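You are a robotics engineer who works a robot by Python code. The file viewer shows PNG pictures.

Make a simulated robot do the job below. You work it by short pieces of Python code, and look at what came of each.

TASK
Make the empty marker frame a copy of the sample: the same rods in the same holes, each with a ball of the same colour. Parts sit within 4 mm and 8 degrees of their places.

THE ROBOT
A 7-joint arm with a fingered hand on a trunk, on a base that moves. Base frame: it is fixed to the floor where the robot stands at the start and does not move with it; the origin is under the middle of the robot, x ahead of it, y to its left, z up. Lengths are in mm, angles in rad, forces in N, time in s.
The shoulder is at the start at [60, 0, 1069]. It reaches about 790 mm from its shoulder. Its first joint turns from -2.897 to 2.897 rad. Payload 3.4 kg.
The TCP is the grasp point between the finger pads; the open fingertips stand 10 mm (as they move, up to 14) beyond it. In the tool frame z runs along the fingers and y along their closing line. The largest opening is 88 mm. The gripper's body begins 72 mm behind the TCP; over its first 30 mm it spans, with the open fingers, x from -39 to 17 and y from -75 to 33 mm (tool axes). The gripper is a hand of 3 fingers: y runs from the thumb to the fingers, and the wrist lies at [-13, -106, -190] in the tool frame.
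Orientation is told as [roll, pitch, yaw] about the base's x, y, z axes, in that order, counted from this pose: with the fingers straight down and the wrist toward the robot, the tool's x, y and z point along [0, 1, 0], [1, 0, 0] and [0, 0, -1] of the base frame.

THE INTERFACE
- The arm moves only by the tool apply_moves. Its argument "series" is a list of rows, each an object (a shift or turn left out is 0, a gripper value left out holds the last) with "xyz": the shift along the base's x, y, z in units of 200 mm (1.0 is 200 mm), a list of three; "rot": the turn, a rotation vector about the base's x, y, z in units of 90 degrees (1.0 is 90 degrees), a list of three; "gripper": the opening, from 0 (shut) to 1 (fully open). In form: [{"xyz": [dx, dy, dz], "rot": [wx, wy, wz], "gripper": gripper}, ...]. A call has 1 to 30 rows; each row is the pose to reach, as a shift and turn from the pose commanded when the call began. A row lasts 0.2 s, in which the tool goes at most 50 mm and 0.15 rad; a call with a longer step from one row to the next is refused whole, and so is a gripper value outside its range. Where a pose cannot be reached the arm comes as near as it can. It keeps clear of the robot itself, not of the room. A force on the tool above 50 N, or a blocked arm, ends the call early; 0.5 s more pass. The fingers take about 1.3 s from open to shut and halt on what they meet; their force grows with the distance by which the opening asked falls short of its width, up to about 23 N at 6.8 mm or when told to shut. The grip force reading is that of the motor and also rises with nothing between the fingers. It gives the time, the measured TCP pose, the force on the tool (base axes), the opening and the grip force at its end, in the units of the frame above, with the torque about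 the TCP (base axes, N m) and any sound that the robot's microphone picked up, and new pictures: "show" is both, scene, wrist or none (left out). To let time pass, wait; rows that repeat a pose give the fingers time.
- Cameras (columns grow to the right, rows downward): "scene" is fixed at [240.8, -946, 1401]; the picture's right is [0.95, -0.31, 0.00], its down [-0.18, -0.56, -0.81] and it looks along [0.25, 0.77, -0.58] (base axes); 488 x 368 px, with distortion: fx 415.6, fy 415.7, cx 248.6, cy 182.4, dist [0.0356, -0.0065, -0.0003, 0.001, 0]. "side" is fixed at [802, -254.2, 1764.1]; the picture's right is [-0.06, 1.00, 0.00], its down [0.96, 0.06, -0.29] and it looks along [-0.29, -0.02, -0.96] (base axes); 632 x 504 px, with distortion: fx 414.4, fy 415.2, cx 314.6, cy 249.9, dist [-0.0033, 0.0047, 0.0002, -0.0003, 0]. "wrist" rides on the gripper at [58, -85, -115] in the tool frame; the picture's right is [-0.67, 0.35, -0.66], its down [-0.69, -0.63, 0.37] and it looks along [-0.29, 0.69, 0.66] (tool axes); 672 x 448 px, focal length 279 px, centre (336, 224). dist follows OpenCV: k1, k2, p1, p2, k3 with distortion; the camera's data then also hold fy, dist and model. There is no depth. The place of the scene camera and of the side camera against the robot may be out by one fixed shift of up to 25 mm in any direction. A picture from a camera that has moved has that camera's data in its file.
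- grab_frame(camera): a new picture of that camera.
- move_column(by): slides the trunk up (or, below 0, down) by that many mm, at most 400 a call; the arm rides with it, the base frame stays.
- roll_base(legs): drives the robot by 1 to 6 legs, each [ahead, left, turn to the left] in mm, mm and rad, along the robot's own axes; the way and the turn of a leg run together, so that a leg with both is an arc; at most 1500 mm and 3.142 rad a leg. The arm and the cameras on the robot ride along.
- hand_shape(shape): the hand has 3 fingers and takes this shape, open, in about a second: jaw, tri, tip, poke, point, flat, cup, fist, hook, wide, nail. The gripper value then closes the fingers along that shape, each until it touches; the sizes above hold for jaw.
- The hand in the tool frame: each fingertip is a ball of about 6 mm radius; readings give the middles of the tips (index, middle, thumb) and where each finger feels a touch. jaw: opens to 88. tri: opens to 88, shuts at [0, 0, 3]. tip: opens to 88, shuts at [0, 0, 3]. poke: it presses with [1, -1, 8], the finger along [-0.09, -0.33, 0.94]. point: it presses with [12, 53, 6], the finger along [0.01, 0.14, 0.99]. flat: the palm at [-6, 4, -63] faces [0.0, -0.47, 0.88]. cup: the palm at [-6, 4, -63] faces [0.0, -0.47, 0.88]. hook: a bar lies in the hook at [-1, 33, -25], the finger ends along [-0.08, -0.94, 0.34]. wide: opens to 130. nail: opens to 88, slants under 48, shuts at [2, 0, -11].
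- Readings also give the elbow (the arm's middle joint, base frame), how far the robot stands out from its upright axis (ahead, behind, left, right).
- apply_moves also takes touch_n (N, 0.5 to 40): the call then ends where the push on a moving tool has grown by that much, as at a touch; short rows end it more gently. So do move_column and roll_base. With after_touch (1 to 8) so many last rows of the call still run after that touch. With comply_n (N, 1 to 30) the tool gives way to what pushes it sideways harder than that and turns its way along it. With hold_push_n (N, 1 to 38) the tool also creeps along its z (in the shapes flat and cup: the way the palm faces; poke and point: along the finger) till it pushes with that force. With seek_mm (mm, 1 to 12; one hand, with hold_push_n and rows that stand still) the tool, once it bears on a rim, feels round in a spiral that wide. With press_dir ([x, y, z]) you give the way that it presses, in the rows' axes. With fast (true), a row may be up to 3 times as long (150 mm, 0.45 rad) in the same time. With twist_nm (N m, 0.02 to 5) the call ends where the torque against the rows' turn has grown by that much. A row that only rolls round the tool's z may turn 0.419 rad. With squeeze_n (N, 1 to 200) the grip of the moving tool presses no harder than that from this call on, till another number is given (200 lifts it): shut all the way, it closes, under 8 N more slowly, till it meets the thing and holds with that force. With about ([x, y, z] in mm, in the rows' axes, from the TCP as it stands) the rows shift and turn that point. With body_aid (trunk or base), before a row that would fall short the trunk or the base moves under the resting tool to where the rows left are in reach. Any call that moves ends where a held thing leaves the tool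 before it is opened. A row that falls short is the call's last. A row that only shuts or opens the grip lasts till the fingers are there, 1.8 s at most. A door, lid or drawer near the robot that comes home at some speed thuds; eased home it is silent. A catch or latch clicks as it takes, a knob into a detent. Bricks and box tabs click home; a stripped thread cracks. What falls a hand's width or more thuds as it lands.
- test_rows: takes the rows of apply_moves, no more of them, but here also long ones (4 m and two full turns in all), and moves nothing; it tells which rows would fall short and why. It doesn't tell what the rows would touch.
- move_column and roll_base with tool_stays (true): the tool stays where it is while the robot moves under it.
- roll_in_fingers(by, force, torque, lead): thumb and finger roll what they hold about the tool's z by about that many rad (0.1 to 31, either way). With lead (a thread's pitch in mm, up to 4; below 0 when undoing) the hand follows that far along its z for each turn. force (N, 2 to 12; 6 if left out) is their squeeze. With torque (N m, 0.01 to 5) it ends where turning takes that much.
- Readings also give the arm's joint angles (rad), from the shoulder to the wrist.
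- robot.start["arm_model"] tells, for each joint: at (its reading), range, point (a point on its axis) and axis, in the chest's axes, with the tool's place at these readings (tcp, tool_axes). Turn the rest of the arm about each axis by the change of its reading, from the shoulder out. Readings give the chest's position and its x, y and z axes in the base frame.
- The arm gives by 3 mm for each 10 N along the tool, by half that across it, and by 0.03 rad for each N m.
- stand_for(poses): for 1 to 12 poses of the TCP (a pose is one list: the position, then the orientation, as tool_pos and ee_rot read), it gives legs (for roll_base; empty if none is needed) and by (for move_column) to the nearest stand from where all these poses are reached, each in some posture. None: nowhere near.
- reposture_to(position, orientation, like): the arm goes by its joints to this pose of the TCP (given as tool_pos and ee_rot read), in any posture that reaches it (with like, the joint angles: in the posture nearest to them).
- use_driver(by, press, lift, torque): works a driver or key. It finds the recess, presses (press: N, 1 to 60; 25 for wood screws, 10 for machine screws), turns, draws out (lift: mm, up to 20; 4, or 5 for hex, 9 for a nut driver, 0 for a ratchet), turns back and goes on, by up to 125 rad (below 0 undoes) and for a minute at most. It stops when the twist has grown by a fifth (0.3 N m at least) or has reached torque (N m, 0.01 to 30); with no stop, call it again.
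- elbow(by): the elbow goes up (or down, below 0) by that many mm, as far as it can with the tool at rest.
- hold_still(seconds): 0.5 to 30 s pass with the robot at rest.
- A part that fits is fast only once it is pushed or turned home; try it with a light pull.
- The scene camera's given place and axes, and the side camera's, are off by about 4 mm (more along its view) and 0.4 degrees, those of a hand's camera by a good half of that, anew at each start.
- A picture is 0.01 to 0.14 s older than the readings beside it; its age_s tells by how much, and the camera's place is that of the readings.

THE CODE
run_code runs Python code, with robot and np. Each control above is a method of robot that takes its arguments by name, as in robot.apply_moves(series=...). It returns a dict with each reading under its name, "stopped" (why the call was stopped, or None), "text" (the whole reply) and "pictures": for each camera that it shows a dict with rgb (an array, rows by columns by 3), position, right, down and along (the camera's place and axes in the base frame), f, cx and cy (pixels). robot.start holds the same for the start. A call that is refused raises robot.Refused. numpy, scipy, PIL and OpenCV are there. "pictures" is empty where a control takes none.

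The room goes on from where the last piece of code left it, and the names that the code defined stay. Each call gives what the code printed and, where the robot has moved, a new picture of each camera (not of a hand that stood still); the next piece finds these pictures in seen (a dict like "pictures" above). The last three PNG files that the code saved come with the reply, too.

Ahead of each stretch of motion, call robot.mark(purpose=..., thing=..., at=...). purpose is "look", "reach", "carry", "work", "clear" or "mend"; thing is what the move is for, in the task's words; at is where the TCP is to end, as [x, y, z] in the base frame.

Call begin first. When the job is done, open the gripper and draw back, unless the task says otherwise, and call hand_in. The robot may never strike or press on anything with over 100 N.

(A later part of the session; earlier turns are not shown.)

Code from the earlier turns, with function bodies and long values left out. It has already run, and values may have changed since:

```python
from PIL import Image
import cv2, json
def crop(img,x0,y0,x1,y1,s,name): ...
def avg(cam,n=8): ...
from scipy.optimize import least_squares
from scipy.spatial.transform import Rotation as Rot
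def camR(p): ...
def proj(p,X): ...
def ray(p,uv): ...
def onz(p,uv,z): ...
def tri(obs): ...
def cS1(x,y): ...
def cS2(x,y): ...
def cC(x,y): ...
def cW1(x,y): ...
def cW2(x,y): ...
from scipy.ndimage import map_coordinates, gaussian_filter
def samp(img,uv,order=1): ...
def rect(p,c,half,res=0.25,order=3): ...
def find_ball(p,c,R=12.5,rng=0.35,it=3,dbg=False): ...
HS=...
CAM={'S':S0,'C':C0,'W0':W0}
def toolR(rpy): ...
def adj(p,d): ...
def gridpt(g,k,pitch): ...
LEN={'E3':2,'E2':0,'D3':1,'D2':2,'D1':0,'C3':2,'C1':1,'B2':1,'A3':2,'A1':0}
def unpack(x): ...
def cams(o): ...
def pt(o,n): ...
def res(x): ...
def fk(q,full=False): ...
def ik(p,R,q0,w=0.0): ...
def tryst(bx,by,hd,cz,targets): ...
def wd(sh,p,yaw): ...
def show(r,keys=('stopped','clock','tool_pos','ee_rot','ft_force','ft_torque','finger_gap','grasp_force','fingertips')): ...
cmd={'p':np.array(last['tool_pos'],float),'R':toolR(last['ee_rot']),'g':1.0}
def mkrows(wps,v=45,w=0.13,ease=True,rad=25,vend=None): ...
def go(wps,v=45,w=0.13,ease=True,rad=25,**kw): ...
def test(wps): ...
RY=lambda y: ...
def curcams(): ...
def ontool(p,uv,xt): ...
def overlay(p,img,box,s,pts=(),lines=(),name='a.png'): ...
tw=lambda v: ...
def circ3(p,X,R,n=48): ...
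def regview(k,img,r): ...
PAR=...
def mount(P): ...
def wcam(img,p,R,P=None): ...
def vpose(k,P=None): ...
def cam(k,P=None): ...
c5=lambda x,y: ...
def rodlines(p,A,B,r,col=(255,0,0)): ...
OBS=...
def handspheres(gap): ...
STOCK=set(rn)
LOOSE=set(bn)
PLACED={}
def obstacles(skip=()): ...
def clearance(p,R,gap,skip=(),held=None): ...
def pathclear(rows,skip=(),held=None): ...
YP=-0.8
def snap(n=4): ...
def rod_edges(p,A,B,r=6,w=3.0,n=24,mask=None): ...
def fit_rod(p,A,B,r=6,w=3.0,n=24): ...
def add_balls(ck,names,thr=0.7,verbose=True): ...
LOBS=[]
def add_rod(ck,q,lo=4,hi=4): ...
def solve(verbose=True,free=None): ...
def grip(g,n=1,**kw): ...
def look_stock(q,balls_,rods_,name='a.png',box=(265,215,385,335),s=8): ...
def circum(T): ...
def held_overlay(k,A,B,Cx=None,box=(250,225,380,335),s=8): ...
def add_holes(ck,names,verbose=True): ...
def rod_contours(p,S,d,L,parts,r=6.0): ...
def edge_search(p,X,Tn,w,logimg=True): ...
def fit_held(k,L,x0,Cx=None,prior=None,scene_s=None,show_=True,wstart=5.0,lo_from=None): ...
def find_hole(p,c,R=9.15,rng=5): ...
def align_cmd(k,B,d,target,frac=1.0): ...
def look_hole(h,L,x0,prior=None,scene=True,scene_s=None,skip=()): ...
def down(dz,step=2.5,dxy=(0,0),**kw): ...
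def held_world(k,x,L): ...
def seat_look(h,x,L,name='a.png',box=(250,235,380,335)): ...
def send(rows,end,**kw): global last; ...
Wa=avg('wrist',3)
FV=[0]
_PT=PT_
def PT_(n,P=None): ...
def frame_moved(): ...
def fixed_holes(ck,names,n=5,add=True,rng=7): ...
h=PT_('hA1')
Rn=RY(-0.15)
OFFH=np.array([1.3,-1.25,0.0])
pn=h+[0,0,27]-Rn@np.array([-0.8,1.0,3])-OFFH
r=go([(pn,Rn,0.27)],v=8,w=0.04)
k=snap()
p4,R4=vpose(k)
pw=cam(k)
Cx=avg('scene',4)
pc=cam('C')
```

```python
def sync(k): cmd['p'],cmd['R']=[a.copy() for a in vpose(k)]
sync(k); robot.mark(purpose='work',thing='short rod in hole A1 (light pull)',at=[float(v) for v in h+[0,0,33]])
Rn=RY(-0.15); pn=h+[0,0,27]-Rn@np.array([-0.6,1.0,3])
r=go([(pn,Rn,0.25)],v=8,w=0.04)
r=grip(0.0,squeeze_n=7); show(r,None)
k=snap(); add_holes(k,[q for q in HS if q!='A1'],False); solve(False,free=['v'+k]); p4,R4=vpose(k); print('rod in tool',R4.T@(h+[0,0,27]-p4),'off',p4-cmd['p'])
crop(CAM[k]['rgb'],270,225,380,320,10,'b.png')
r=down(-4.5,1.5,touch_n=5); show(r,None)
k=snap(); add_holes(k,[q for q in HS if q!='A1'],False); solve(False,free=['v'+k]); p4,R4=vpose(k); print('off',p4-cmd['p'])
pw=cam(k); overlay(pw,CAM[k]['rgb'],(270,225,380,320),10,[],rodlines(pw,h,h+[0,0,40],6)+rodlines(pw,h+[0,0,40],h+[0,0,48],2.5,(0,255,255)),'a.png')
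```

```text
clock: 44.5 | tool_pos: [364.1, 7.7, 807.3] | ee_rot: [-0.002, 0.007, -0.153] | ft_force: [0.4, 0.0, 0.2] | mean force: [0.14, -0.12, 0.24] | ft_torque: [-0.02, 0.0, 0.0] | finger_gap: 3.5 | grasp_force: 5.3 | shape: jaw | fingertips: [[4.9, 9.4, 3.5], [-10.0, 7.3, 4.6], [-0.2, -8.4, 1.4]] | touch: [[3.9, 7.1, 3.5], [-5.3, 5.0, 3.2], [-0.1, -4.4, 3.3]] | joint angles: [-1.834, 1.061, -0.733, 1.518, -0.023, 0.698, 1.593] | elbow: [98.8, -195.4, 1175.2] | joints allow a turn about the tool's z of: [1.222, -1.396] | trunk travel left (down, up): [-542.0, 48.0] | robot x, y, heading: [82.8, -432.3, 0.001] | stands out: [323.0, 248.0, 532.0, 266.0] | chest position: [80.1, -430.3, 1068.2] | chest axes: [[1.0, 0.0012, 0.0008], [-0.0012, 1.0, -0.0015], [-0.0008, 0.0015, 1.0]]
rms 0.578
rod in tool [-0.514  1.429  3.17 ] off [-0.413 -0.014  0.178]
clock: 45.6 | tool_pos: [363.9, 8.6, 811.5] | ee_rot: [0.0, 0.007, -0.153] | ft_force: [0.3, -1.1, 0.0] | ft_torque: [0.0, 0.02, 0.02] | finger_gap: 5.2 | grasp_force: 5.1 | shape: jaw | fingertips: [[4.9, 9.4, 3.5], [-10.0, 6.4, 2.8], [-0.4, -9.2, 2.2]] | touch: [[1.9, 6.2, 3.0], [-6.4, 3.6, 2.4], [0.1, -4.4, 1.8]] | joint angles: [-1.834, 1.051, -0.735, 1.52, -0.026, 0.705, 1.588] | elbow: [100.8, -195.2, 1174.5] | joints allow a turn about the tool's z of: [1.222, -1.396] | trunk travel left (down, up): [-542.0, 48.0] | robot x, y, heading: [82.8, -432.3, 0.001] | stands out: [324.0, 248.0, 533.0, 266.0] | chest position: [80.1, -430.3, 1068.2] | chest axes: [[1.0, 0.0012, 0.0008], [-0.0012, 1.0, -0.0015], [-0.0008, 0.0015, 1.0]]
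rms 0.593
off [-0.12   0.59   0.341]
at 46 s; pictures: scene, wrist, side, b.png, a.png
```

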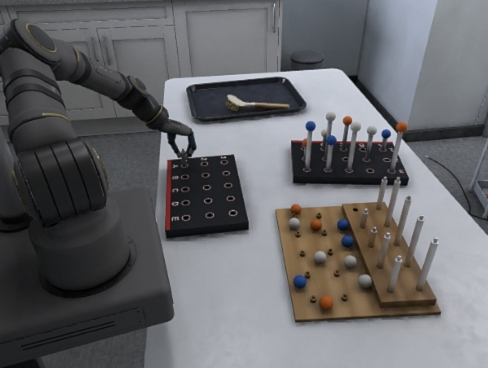

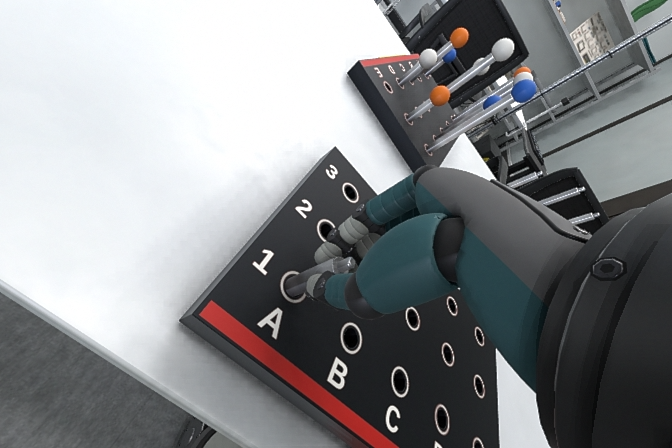

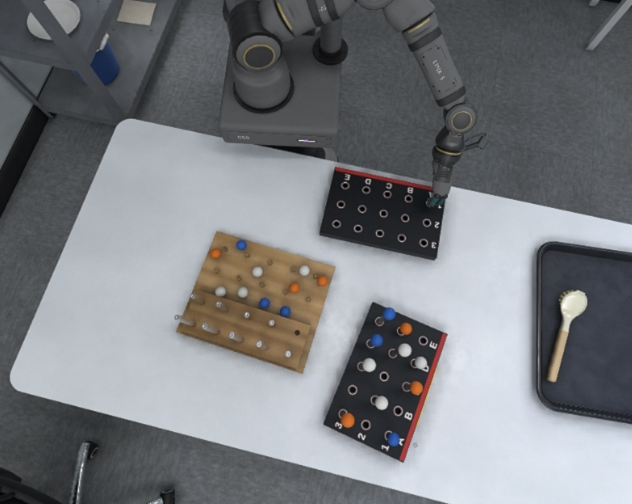

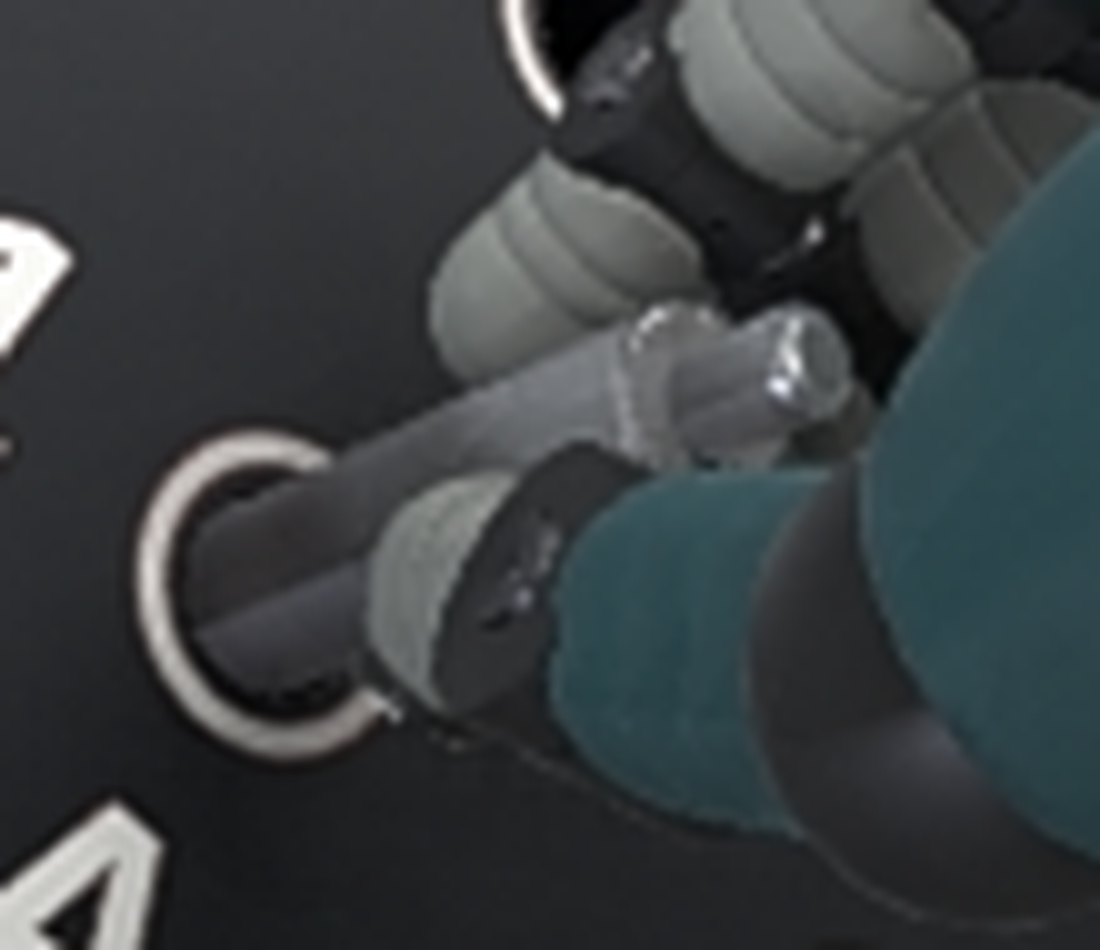

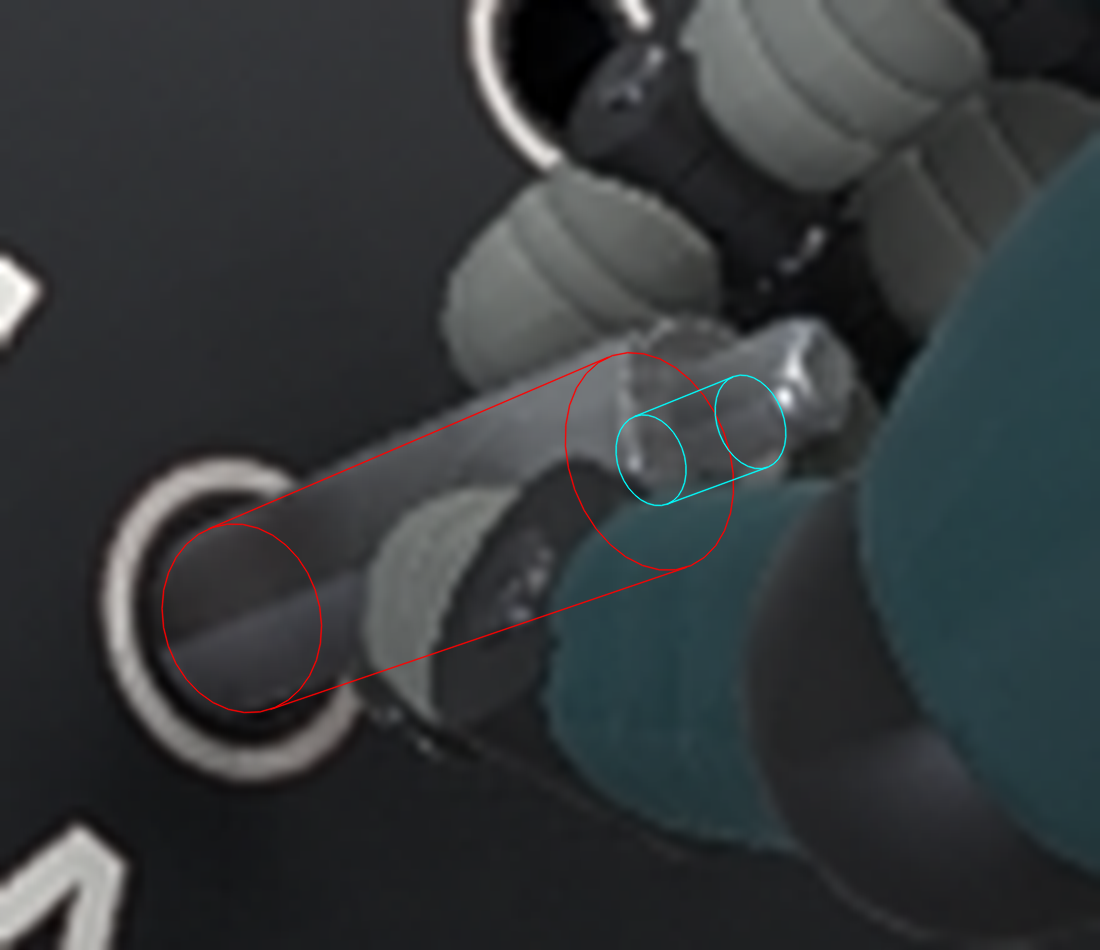

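```python
HAND=np.array([(290,315),(296,285),(312,245),(345,210),(372,188),(415,163),(440,160),(500,176),(590,226),(680,200),(680,455),(540,455),(530,392),(462,305),(388,336),(365,342),(328,340)],np.float32)
def free_px(uv,m=0): 
    return m<uv[0]<672-m and m<uv[1]<448-m and cv2.pointPolygonTest(HAND,(float(uv[0]),float(uv[1])),True)<-m
def front(p,X): return (np.array(X)-p['position'])@p['along']>40
def add_rod_auto(ck,q,verbose=True):
    p=cam(ck); A=PT_('Rf'+q); B=PT_('Rs'+q); H=B[2]-A[2]; zs=np.arange(4,H-3,1.0)
    ok=np.array([front(p,A+[0,0,z]) and free_px(proj(p,A+[0,0,z])[0],6*279/((A+[0,0,z]-p['position'])@p['along'])+1) for z in zs])
    best=(0,0); i=0
    while i<len(ok):
        if ok[i]:
            j=i
            while j+1<len(ok) and ok[j+1]: j+=1
            if j-i>best[1]-best[0]: best=(i,j)
            i=j
        i+=1
    if best[1]-best[0]<12: return
    z0,z1=zs[best[0]],zs[best[1]]
    try: x,nr,cnt,_=fit_rod(p,A+[0,0,z0],A+[0,0,z1])
    except Exception as e: return
    good=min(cnt)>=12 and abs(x[2])<0.6 and abs(x[0]-x[1])<1.2
    if verbose: print(q,np.round(x,1),cnt,good,end=' | ')
    if good:
        for z,dd in ((z0,x[0]),(z1,x[1])): LOBS.append((ck,'Rf'+q,z,nr,nr@proj(p,A+[0,0,z])[0]+dd,0.35))
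def add_balls_auto(ck,verbose=True):
    p=cam(ck); names=[]
    for n in list(LOOSE)+['s'+h for h in LEN]:
        X=PT_(n)
        if front(p,X) and free_px(proj(p,X)[0],12.5*279/((X-p['position'])@p['along'])*0.8): names.append(n)
    for n in names:
        X=PT_(n); uv=proj(p,X)[0]; u,a,inl=find_ball(p,X,rng=0.25,it=3); D=np.linalg.norm(X-p['position'])
        dr=(np.sin(a)*D-12.5)*279/D; ok=inl>0.75 and -0.2<dr<0.8 and np.abs(u-uv).max()<3.5
        if verbose and ok: print(n,np.round(u-uv,1),end=' | ')
        if ok: OBS.append((ck,n,u,0.25))
def localize(free=(),verbose=True,holes=True,skip=()):
    k=snap(); add_balls_auto(k,verbose)
    for q in STOCK:
        if q not in skip: add_rod_auto(k,q,verbose)
    if holes: add_holes(k,[q for q in HS if q not in PLACED and q not in skip],verbose)
    solve(False,free=['v'+k]+list(free)); p4,R4=vpose(k)
    print(k,'off',np.round(p4-cmd['p'],2),np.round(Rot.from_matrix(R4@cmd['R'].T).as_rotvec(),4),'d',PAR['v'+k][:3]); return k
def stock_overlay(k,name='a.png',box=(160,100,520,448),s=3):
    pw=cam(k); L=[]
    for q in STOCK:
        if front(pw,PT_('Rs'+q)) and front(pw,PT_('Rf'+q)): L+=rodlines(pw,PT_('Rf'+q),PT_('Rs'+q),6)
    for q in LOOSE:
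        if front(pw,PT_(q)): L.append((circ3(pw,PT_(q),12.5),(0,255,0)))
    overlay(pw,CAM[k]['rgb'],box,s,[],L,name)
ROD_T=np.array([-0.6,1.1,3.0])
r=down(5.0,2.5); show(r)
PLACED['A1']='n1'
robot.mark(purpose='clear',thing='short rod in hole A1',at=[float(v) for v in cmd['p']+[0,0,50]])
r=grip(0.28); show(r)
def rod_grip_pose(q,yaw,depth=12): R=RY(yaw); return PT_('Rs'+q)-[0,0,depth]-R@ROD_T,R
pg,Rg=rod_grip_pose('n2',YP)
rows,end=mkrows([(cmd['p']+[0,0,58],None,None),(pg+[-25,20,58],Rg,None),(pg+[0,0,28],None,None)],rad=[24,22])
print(len(rows),pathclear(rows[1:]))
robot.mark(purpose='reach',thing='second short rod',at=[float(v) for v in pg])
r=send(rows,end); show(r)
k=localize(free=['r']); p4,R4=vpose(k); print('rod in tool',R4.T@(PT_('Rsn2')-p4)); stock_overlay(k)
```

```text
stopped: None | clock: 46.3 | tool_pos: [363.3, 7.0, 805.5] | ee_rot: [-0.002, 0.007, -0.153] | ft_force: [-0.1, 0.0, 0.4] | ft_torque: [-0.01, 0.01, -0.01] | finger_gap: 5.3 | grasp_force: 5.0 | fingertips: [[4.9, 9.4, 3.5], [-10.0, 6.4, 2.8], [-0.4, -9.2, 2.2]]
stopped: None | clock: 47.6 | tool_pos: [363.3, 6.9, 805.5] | ee_rot: [-0.002, 0.007, -0.153] | ft_force: [-1.1, -0.1, 0.4] | ft_torque: [0.01, 0.02, 0.02] | finger_gap: 22.6 | grasp_force: 0.0 | fingertips: [[5.2, 18.0, 3.1], [-9.6, 17.7, 2.9], [-1.6, -18.1, 2.8]]
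15 [(7.0, 'A1'), (10.5, 'n2'), (13.5, 'f2'), (26.9, 'f3')]
stopped: None | clock: 51.8 | tool_pos: [697.2, -371.2, 839.5] | ee_rot: [0.004, 0.006, -0.8] | ft_force: [-0.8, 0.0, -0.2] | ft_torque: [0.01, -0.01, -0.02] | finger_gap: 22.7 | grasp_force: 0.2 | fingertips: [[5.2, 18.0, 3.1], [-9.6, 17.7, 2.9], [-1.6, -18.1, 2.8]]
w3 [0.6 0.8] | b2 [0.5 0.8] | w4 [0.9 0.4] | b1 [0.3 0.9] | f2 [ 0.7  1.3 -0.1] [23, 23] True | n2 [0.6 1.1 0.1] [24, 11] False | f1 [ 0.3  0.4 -0.1] [23, 22] True | W21 []
rms 0.595
W21 off [ 0.3  -0.07  0.87] [0.007 0.002 0.   ] d [ 0.516 -0.151 -0.622]
rod in tool [-0.827  0.966 19.859]
at 52 s; pictures: scene, wrist, side, a.png
```

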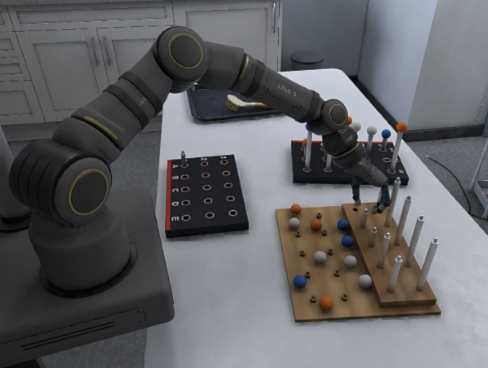

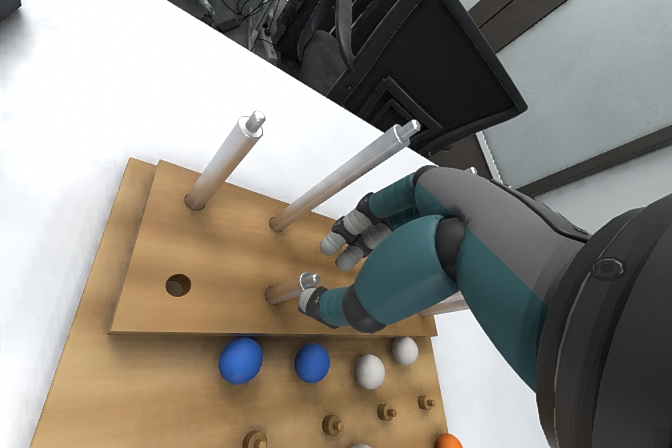

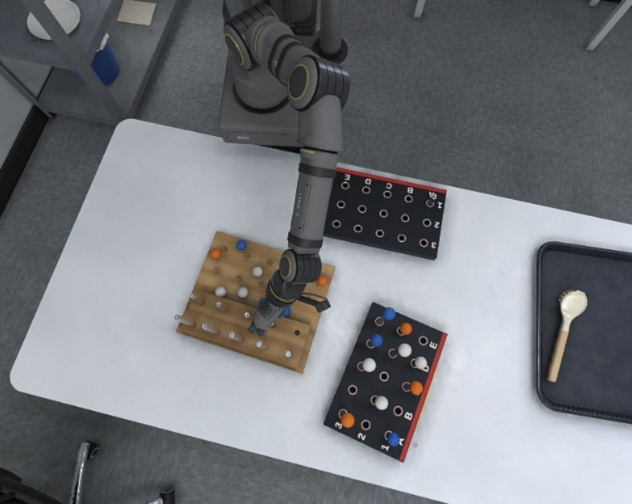

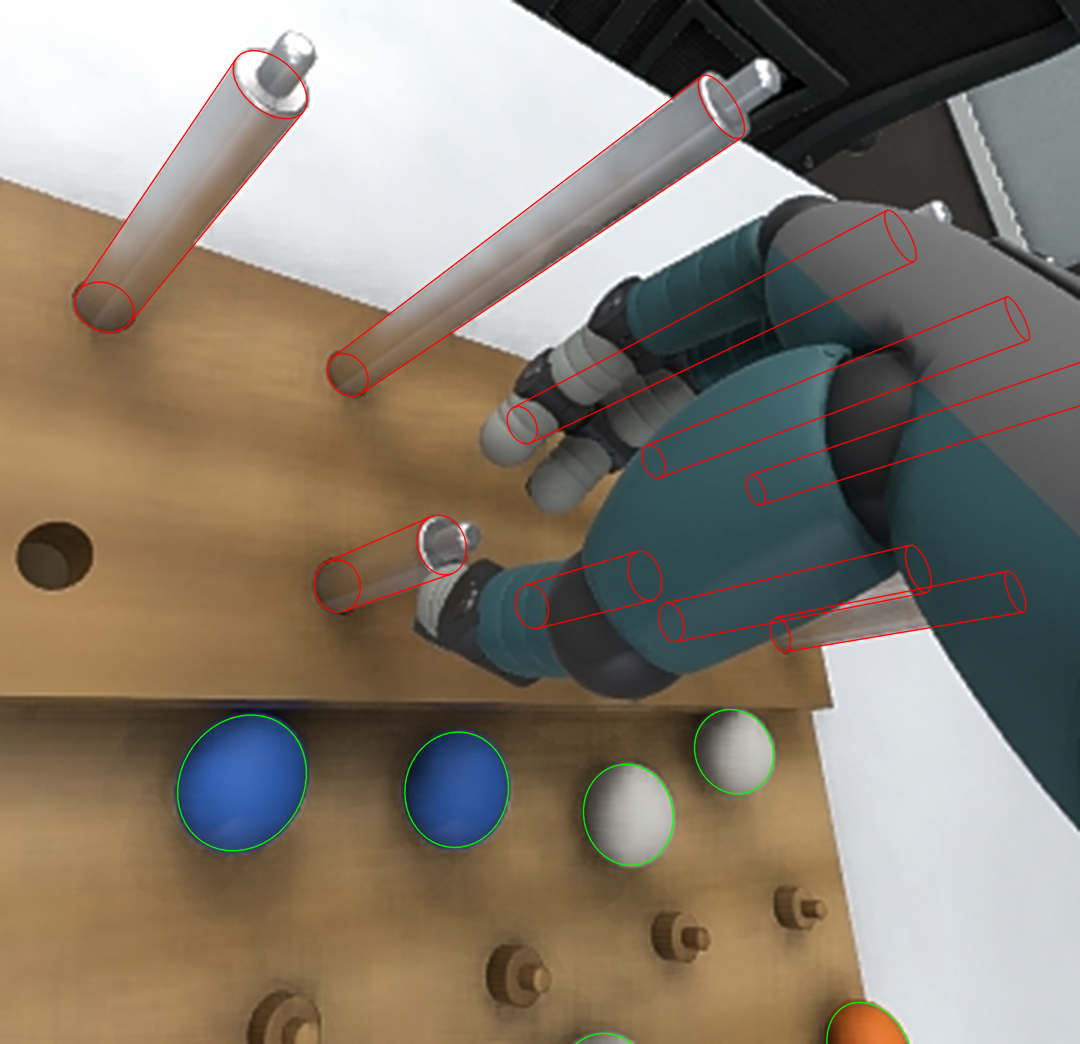

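```python
def pick_rod(q,k,yaw,depth=12):
    sync(k); pg,Rg=rod_grip_pose(q,yaw,depth)
    r=go([(pg,Rg,None)],v=16,w=0.05)
    r=grip(0.0,squeeze_n=7); show(r); print('touch',r.get('touch'))
    k=localize(verbose=False,holes=False,skip=[q]); p4,R4=vpose(k); t=R4.T@(PT_('Rs'+q)-p4); print('rod in tool',t)
    pw=cam(k); L=rodlines(pw,PT_('Rf'+q),PT_('Rs'+q),6)+rodlines(pw,PT_('Rs'+q),PT_('Rt'+q),2.5,(0,0,255))
    overlay(pw,CAM[k]['rgb'],(235,215,415,335),5,[],L,'a.png'); return k,t
k,tS=pick_rod('n2',k,YP)
```

```text
stopped: None | clock: 54.5 | tool_pos: [696.9, -369.6, 809.5] | ee_rot: [0.003, -0.001, -0.799] | ft_force: [0.3, 0.3, 0.6] | ft_torque: [0.01, -0.02, 0.01] | finger_gap: 5.6 | grasp_force: 6.7 | fingertips: [[4.5, 8.6, 2.5], [-8.9, 8.7, 2.5], [1.1, -8.9, 2.4]]
touch [[2.5, 5.7, 3.0], [-6.4, 5.1, 3.8], [-0.3, -4.8, 1.6]]
rms 0.692
W22 off [-0.04  0.26 -0.99] [ 0.003 -0.004 -0.   ] d [ 0.781 -0.502 -0.556]
rod in tool [-0.701  1.324 -9.988]
at 55 s; pictures: scene, wrist, side, a.png
```

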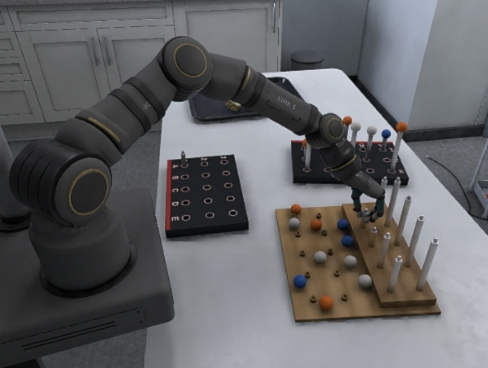

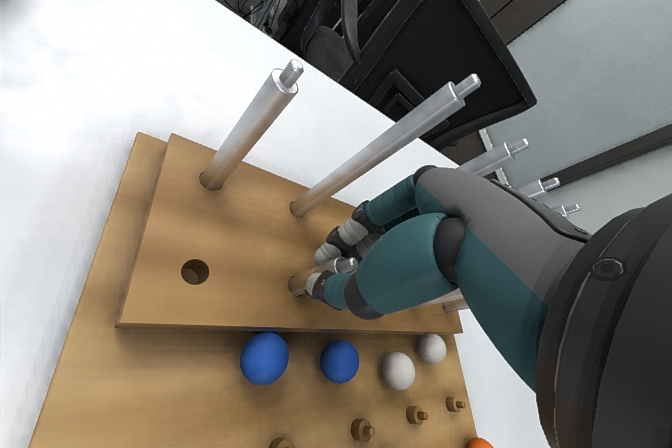

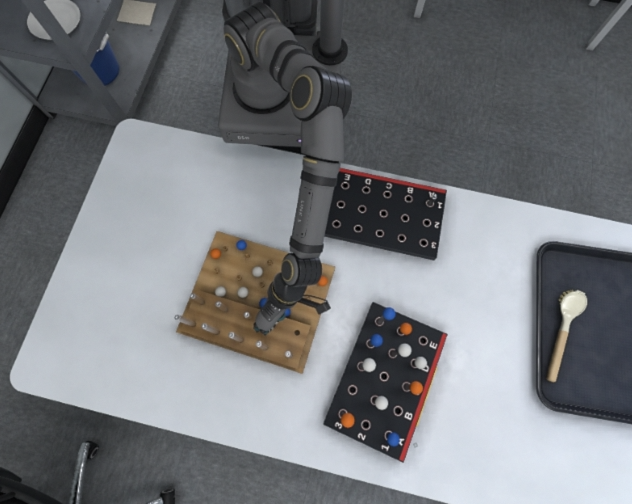

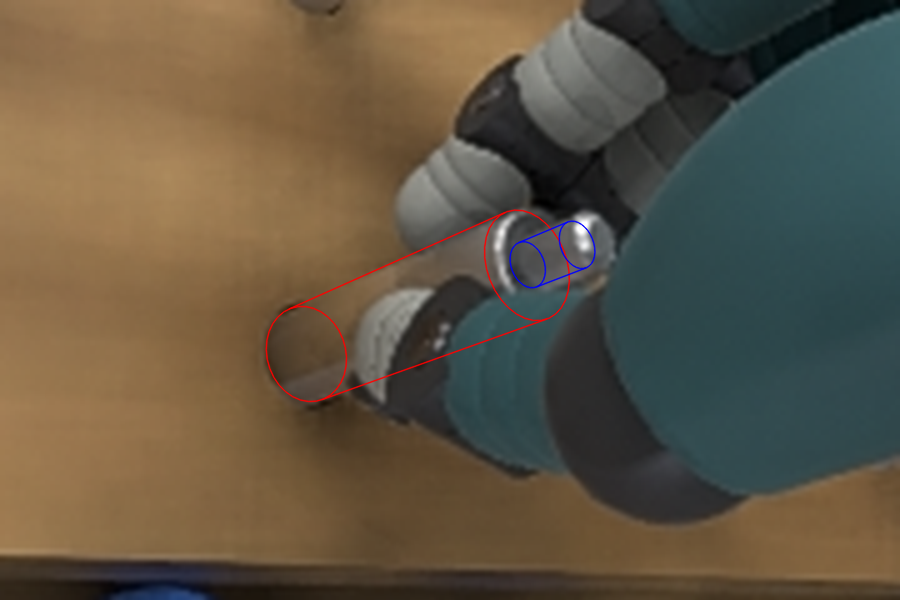

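```python
def carry_rows(wps,lift=24,v=45,rad=25,slow=(7,16,24)):
    """slow straight lift first, then a flowing path"""
    p0=cmd['p'].copy(); cmd['p']=p0+[0,0,lift]
    rows,end=mkrows(wps,v=v,rad=rad); cmd['p']=p0
    for w in rows: w['xyz'][2]+=lift/200
    return [{'xyz':[0,0,z/200],'rot':[0,0,0],'gripper':float(cmd['g'])} for z in slow]+rows,end
def carry_rod(q,h,tS,yaw,L,zc=None,run=True,via=()):
    Rh=RY(yaw); hv=PT_('h'+h)+[0,0,14]-Rh@(tS+[0,0,L])
    zc=zc or cmd['p'][2]+58; d=np.r_[cmd['p'][:2]-hv[:2],0]; d/=np.linalg.norm(d)
    top=np.r_[cmd['p'][:2],zc]; arr=np.r_[hv[:2],max(zc,hv[2]+10)]
    rows,end=carry_rows([(top,None,None)]+[(np.array(a,float),None if b is None else RY(b),None) for a,b in via]+[(arr,Rh,None),(hv,None,None)],rad=[30]+[60]*len(via)+[22])
    held=np.array([[tS[0],tS[1],z,6] for z in np.linspace(tS[2],tS[2]+L-5,14)])
    pc=pathclear(rows,[q],held); t=robot.test_rows(series=rows)['text']; print(len(rows),pc,t.split('\n')[0])
    if run and pc[0][0]>6 and 'every row is in reach' in t:
        robot.mark(purpose='carry',thing=['short','medium','long'][LEN[h]]+' rod to hole '+h,at=[float(v) for v in hv-[0,0,32]])
        r=send(rows,end); show(r); STOCK.discard(q); return True
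    print('NOT RUN',t); return False
if carry_rod('n2','D1',tS,-0.25,58):
    x0=np.r_[tS,0,0]
    k,xh,S_,d_,B_=look_hole('D1',58,x0,prior=x0)
```

```text
16 [(17.5, 'f2'), (25.0, 'b1'), (27.0, 'n3'), (34.5, 'f3')] every row is in reach
stopped: None | clock: 59.5 | tool_pos: [334.4, -158.6, 839.1] | ee_rot: [-0.001, -0.006, -0.247] | ft_force: [-0.4, -0.2, -0.2] | ft_torque: [-0.05, 0.01, -0.02] | finger_gap: 5.4 | grasp_force: 7.0 | fingertips: [[5.8, 8.0, 3.1], [-10.3, 6.3, 2.5], [0.0, -9.9, 2.5]]
W23 [('E1', [0.2, -0.1], 0.94), ('C1', [0.0, -0.2], 0.93), ('B1', [-0.2, -0.4], 0.93), ('D2', [0.2, -0.3], 0.95), ('C2', [0.1, -0.4], 0.94), ('B2', [-0.0, -0.5], 0.94), ('A2', [-0.3, -0.8], 0.93), ('D3', [0.2, -0.3], 0.97), ('C3', [0.1, -0.4], 0.96), ('B3', [0.0, -0.6], 0.95), ('A3', [-0.1, -0.8], 0.95)]
rms 0.55
held [ -1.002   0.938 -10.243   0.001  -0.015] bottom in tool [-0.938  0.075 47.751] inl 0.94
W23 bottom - hole [-1.689  0.047 13.473] dir [-0.01   0.002 -1.   ] off [-0.622  0.086 -0.791] [-0.002 -0.004  0.001]
at 59 s; pictures: scene, wrist, side, a.png
```

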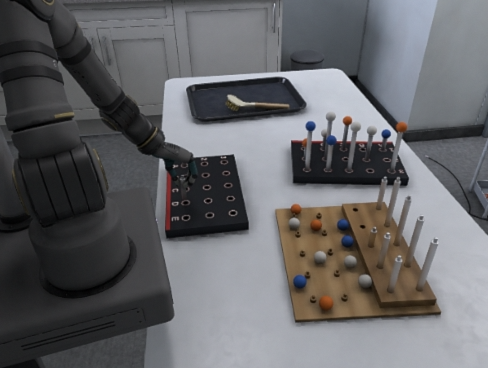

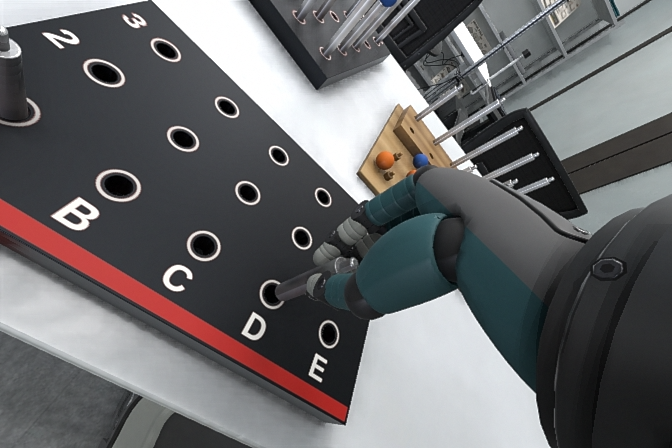

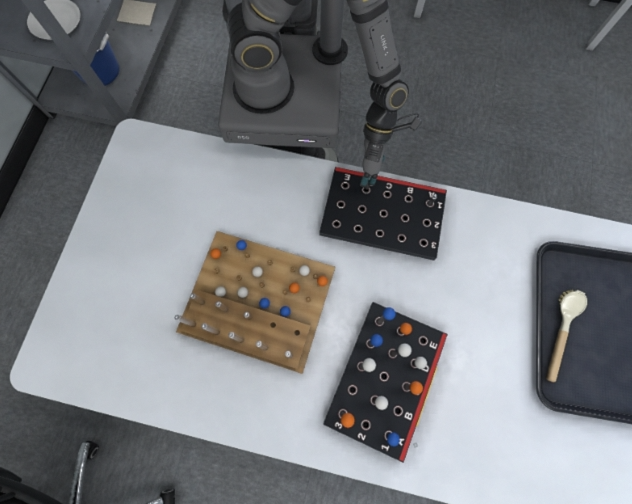

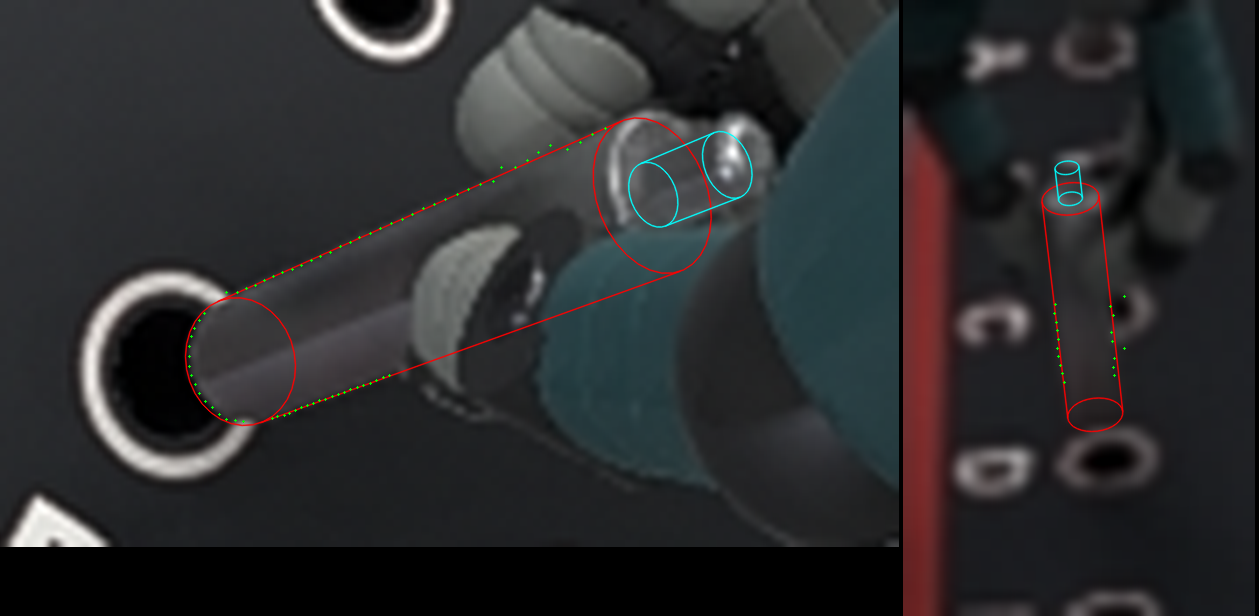

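```python
_rc=rod_contours
def rod_contours(p,S,d,L,parts,r=6.0):
    Xs=[];Ts=[]
    for pt_ in parts:
        if pt_[0]=='rim':
            v=p['position']-S; v=v-d*(v@d); v/=np.linalg.norm(v); n=np.cross(d,v); t=np.linspace(*pt_[1:])[:,None]
            Xs.append(S+d*0.25+5.75*(np.cos(t)*v+np.sin(t)*n)); Ts.append(-np.sin(t)*v+np.cos(t)*n)
        else:
            X,T=_rc(p,S,d,L,[pt_],r); Xs.append(X); Ts.append(T)
    return np.concatenate(Xs),np.concatenate(Ts)
def ridge_search(p,X,Tn,w):
    uv=proj(p,X); t=proj(p,X+Tn*0.3)-uv; t/=np.linalg.norm(t,axis=1,keepdims=True); nr=np.c_[-t[:,1],t[:,0]]
    off=np.arange(-w-1.5,w+1.5+1e-6,0.125)
    v=np.mean([samp(p['rgb'],uv[:,None,:]+off[None,:,None]*nr[:,None,:]+q*t[:,None,:],3) for q in(-0.8,0,0.8)],0).mean(-1)
    v=gaussian_filter(v,(0,2)); g=v[:,12:-12]-np.maximum(v[:,:-24],v[:,24:]); j=g.argmax(1); o2=off[12:-12]
    return uv+o2[j][:,None]*nr,nr,np.maximum(g.max(1),0)*((j>0)&(j<g.shape[1]-1))
def fit_held(k,L,x0,Cx=None,prior=None,scene_s=None,show_=True,wstart=5.0,zsig=0.8):
    p4,R4=vpose(k); pw=cam(k); x=np.array(x0,float); prior=x.copy() if prior is None else np.array(prior,float)
    def geo(x):
        d=np.array([x[3],x[4],1.]); d/=np.linalg.norm(d); return p4+R4@x[:3],R4@d
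    zs=-x[2]
    S,d=geo(x); a=rod_contours(pw,S,d,L,[('+',20,20,1),('-',20,20,1)])[0]; up='+' if proj(pw,a[0])[0,1]<proj(pw,a[1])[0,1] else '-'; dn='-' if up=='+' else '+'
    sg_=1 if up=='+' else -1
    views=[(pw,[(up,1.5,L-2,40),(dn,zs+27,L-2,22),('cap',-1.15,1.15,16)],0.3,wstart,edge_search),(pw,[('rim',-0.25*sg_,0.9*sg_,10)],0.5,4.0,ridge_search)]
    if Cx is not None:
        pc=dict(cam('C')); pc['rgb']=Cx['rgb']; s0,s1=scene_s or (zs+17,L-8)
        views.append((pc,[('+',s0,s1,12),('-',s0,s1,12)],0.35,2.0,edge_search))
    for it in range(5):
        S,d=geo(x); M=[]
        for p,parts,sg,w,fn in views:
            X,Tn=rod_contours(p,S,d,L,parts); M.append(fn(p,X,Tn,max(w/(1+it*0.7),1.5) if fn is edge_search else max(w-it*0.5,2)))
        def rs(x):
            S,d=geo(x); r=[]
            for (p,parts,sg,w,fn),(e,nr,stg) in zip(views,M):
                X,_=rod_contours(p,S,d,L,parts); r.append(np.sqrt(np.minimum(stg/14,1))*((proj(p,X)-e)*nr).sum(1)/sg)
            g=x[:2]+x[3:5]*(3-x[2]); g0=prior[:2]+prior[3:5]*(3-prior[2])
            r.append(np.r_[(g-g0)/0.6,(x[2]-prior[2])/zsig,(x[3:]-prior[3:])/0.08]); return np.concatenate(r)
        f=least_squares(rs,x,loss='cauchy',f_scale=1.5,x_scale=[1,1,1,0.02,0.02]); x=f.x
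    S,d=geo(x); B=S+d*L
    print('held',x,'bottom in tool',R4.T@(B-p4),'inl',np.mean(np.abs(f.fun)<2).round(2))
    if show_:
        ims=[]
        for idx in ([0,1],[2])[:1+(Cx is not None)]:
            p=views[idx[0]][0]
            uv=proj(p,[S-d*10,B+d*16]); m=22 if p is pw else 14
            box=(uv[:,0].min()-m,uv[:,1].min()-m,uv[:,0].max()+m,uv[:,1].max()+m); s=min(900/(box[2]-box[0]),560/(box[3]-box[1]))
            overlay(p,p['rgb'],box,s,[],rodlines(p,B,S,6)+rodlines(p,S,S-d*8,2.5,(0,255,255)),'t.png')
            im=np.array(Image.open('t.png'))
            for i in idx:
                e,nr,stg=M[i]
                for q,sq in zip((e-[int(box[0]),int(box[1])])*s,stg):
                    if sq>4: cv2.circle(im,(int(q[0]),int(q[1])),1,(0,255,0),-1)
            ims.append(im)
        H=max(i.shape[0] for i in ims); Image.fromarray(np.hstack([np.pad(i,((0,H-i.shape[0]),(0,4),(0,0))) for i in ims])).save('a.png')
        import os; os.remove('t.png')
    return x,S,d,B
fit_held('W8',58,[-1,1,-9,0,0],None,prior=[-0.7,0.8,-9,0,0],show_=False)
fit_held('W10',58,[-1.6,2.2,-9,0.02,-0.07],None,prior=[-1,1.3,-9,0,0],show_=False)
Cx=avg('scene',6)
fit_held(k,58,x0,None,prior=x0,show_=False)
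xh,S_,d_,B_=fit_held(k,58,x0,Cx,prior=x0); print(B_-PT_('hD1'))
```

```text
held [-1.187  1.181 -8.994  0.02  -0.03 ] bottom in tool [-0.009 -0.551 48.968] inl 0.99
held [-1.372  1.816 -9.171  0.015 -0.069] bottom in tool [-0.498 -2.184 48.684] inl 0.97
held [ -1.942   2.406 -10.614   0.021  -0.046] bottom in tool [-0.714 -0.244 47.313] inl 0.96
held [ -1.719   2.029 -11.071   0.02   -0.043] bottom in tool [-0.559 -0.462 46.864] inl 0.93
[-2.119  0.549 14.357]
at 59 s; pictures: a.png
```

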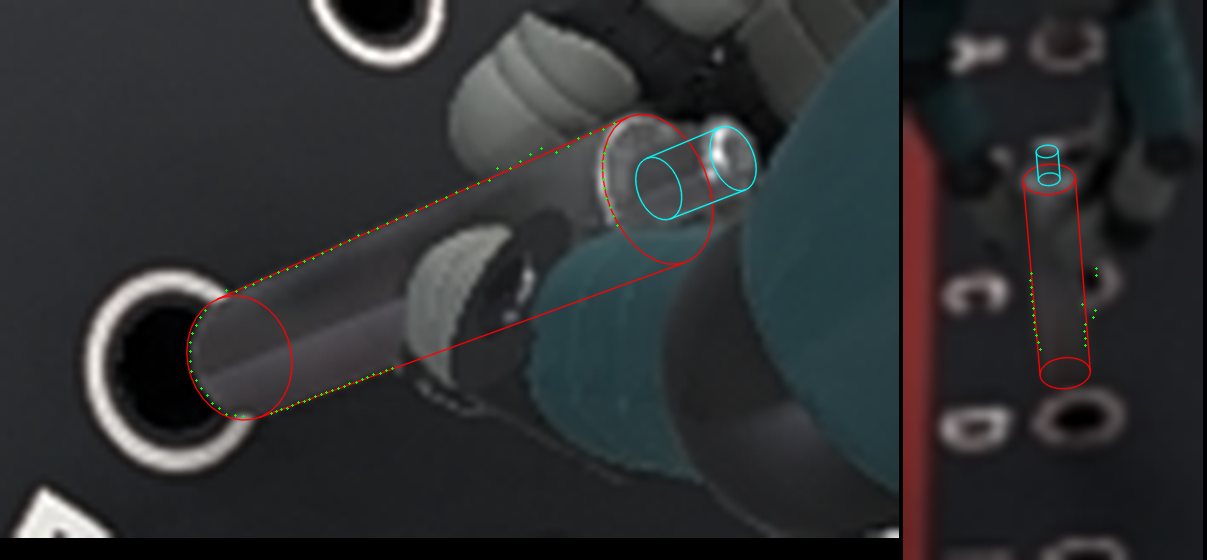

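```python
def approach_hole(h,k,B,d,L,xh,prior,hgt=3.0,**kw):
    sync(k); pn,Rn=align_cmd(k,B,d,PT_('h'+h)+[0,0,hgt]); r=go([(pn,Rn,None)],v=8,w=0.04); show(r)
    return look_hole(h,L,xh,prior=prior,**kw)
k,xh,S_,d_,B_=approach_hole('D1',k,B_,d_,58,xh,x0)
```

```text
stopped: None | clock: 60.6 | tool_pos: [336.2, -156.4, 826.2] | ee_rot: [-0.019, -0.042, -0.249] | ft_force: [-1.1, -0.1, -0.6] | ft_torque: [0.02, 0.0, -0.01] | finger_gap: 5.4 | grasp_force: 7.5 | fingertips: [[5.8, 8.0, 3.1], [-10.3, 6.3, 2.5], [0.0, -9.9, 2.5]]
W24 [('E1', [-0.8, 0.1], 0.94), ('C1', [-1.1, 0.2], 0.92), ('B1', [-1.2, 0.3], 0.92), ('D2', [-0.8, 0.1], 0.93), ('C2', [-0.9, 0.2], 0.94), ('B2', [-1.0, 0.3], 0.94), ('A2', [-1.0, 0.5], 0.93), ('D3', [-0.7, 0.2], 0.97), ('C3', [-0.8, 0.2], 0.95), ('B3', [-0.8, 0.3], 0.94), ('A3', [-0.9, 0.5], 0.94)]
rms 0.559
held [ -1.636   2.218 -10.974   0.02   -0.046] bottom in tool [-0.475 -0.432 46.954] inl 0.93
W24 bottom - hole [0.866 0.24  2.996] dir [-0.004  0.004 -1.   ] off [0.879 0.031 0.093] [ 0.003  0.001 -0.003]
at 61 s; pictures: scene, wrist, side, a.png
```

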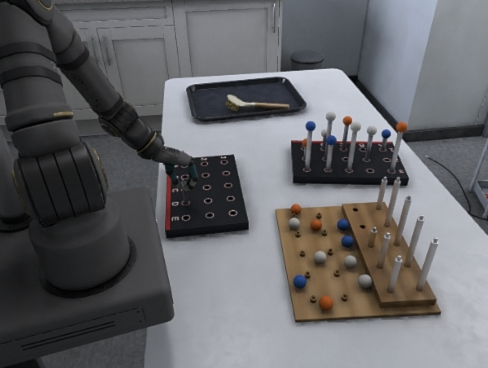

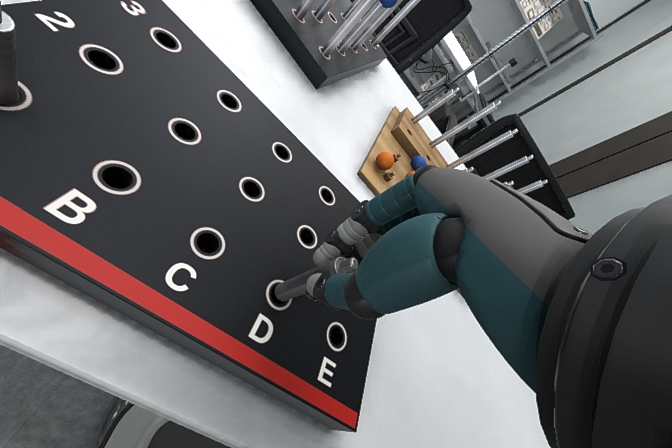

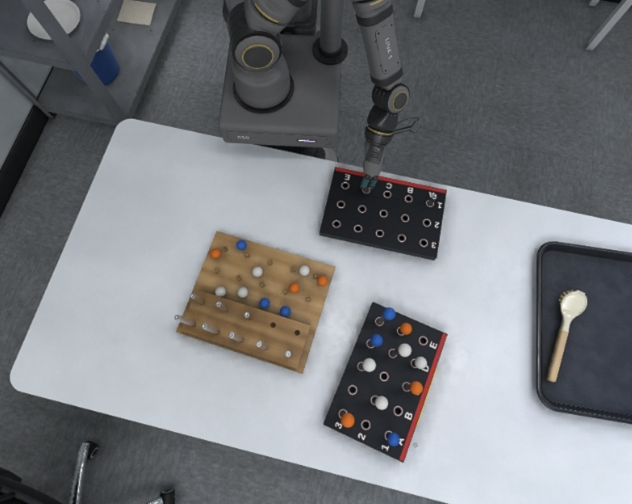

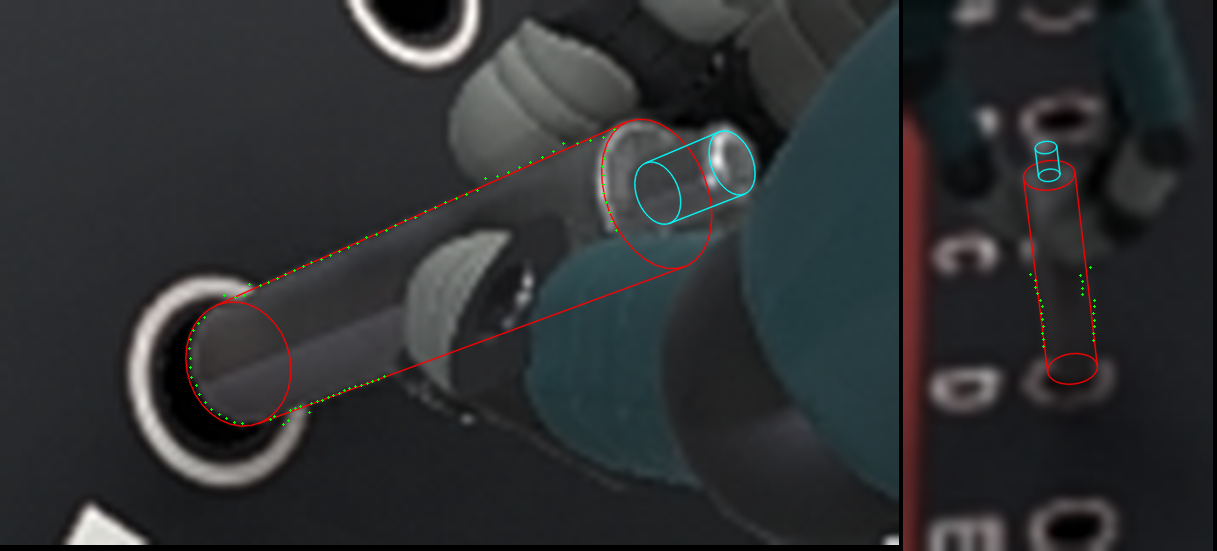

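```python
def insert_rod(h,k,B,xh,L,gain=0.85,touch=4):
    sync(k); e=B-PT_('h'+h); dz=e[2]+18+1.2; dxy=-e[:2]*gain
    zs=[min(1.0,e[2]*0.3),e[2]*0.7]+list(np.linspace(e[2]+1.5,dz-2.5,5))+[dz-1.2,dz]
    rows=[{'xyz':[float(dxy[0]/200),float(dxy[1]/200),float(-z/200)]} for z in zs]
    robot.mark(purpose='work',thing=['short','medium','long'][LEN[h]]+' rod into hole '+h,at=[float(v) for v in cmd['p']+[dxy[0],dxy[1],-dz]])
    r=send(rows,(cmd['p']+[dxy[0],dxy[1],-dz],cmd['R'],cmd['g']),touch_n=touch); show(r); print(r.get('touch'))
    k=snap(); add_holes(k,[q for q in HS if q!=h and q not in PLACED],False); solve(False,free=['v'+k])
    S,d,Bn=held_world(k,xh,L); hh=PT_('h'+h); print(k,'shoulder',S-hh,'bottom',Bn-hh,'off',vpose(k)[0]-cmd['p'])
    pw=cam(k); top=hh+[0,0,L-18]; uv=proj(pw,[hh,top+[0,0,8]]); 
    overlay(pw,CAM[k]['rgb'],(uv[:,0].min()-25,uv[:,1].min()-25,uv[:,0].max()+25,uv[:,1].max()+25),6,[],rodlines(pw,hh,top,6)+rodlines(pw,top,top+[0,0,8],2.5,(0,255,255)),'a.png')
    return k,Bn-hh
k,e=insert_rod('D1',k,B_,xh,58)
```

```text
stopped: None | clock: 62.7 | tool_pos: [335.8, -156.2, 805.2] | ee_rot: [-0.017, -0.043, -0.249] | ft_force: [-0.9, 0.1, 1.3] | ft_torque: [0.03, 0.0, -0.04] | finger_gap: 5.4 | grasp_force: 7.3 | fingertips: [[5.8, 8.0, 3.1], [-8.9, 8.2, 3.0], [0.5, -8.8, 1.8]]
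[[3.2, 5.7, 3.0], [-5.9, 4.9, 2.5], [0.0, -4.3, 2.1]]
rms 0.552
W25 shoulder [ 0.61   0.025 39.509] bottom [  0.47    0.205 -18.49 ] off [0.265 0.196 0.707]
at 63 s; pictures: scene, wrist, side, a.png
```

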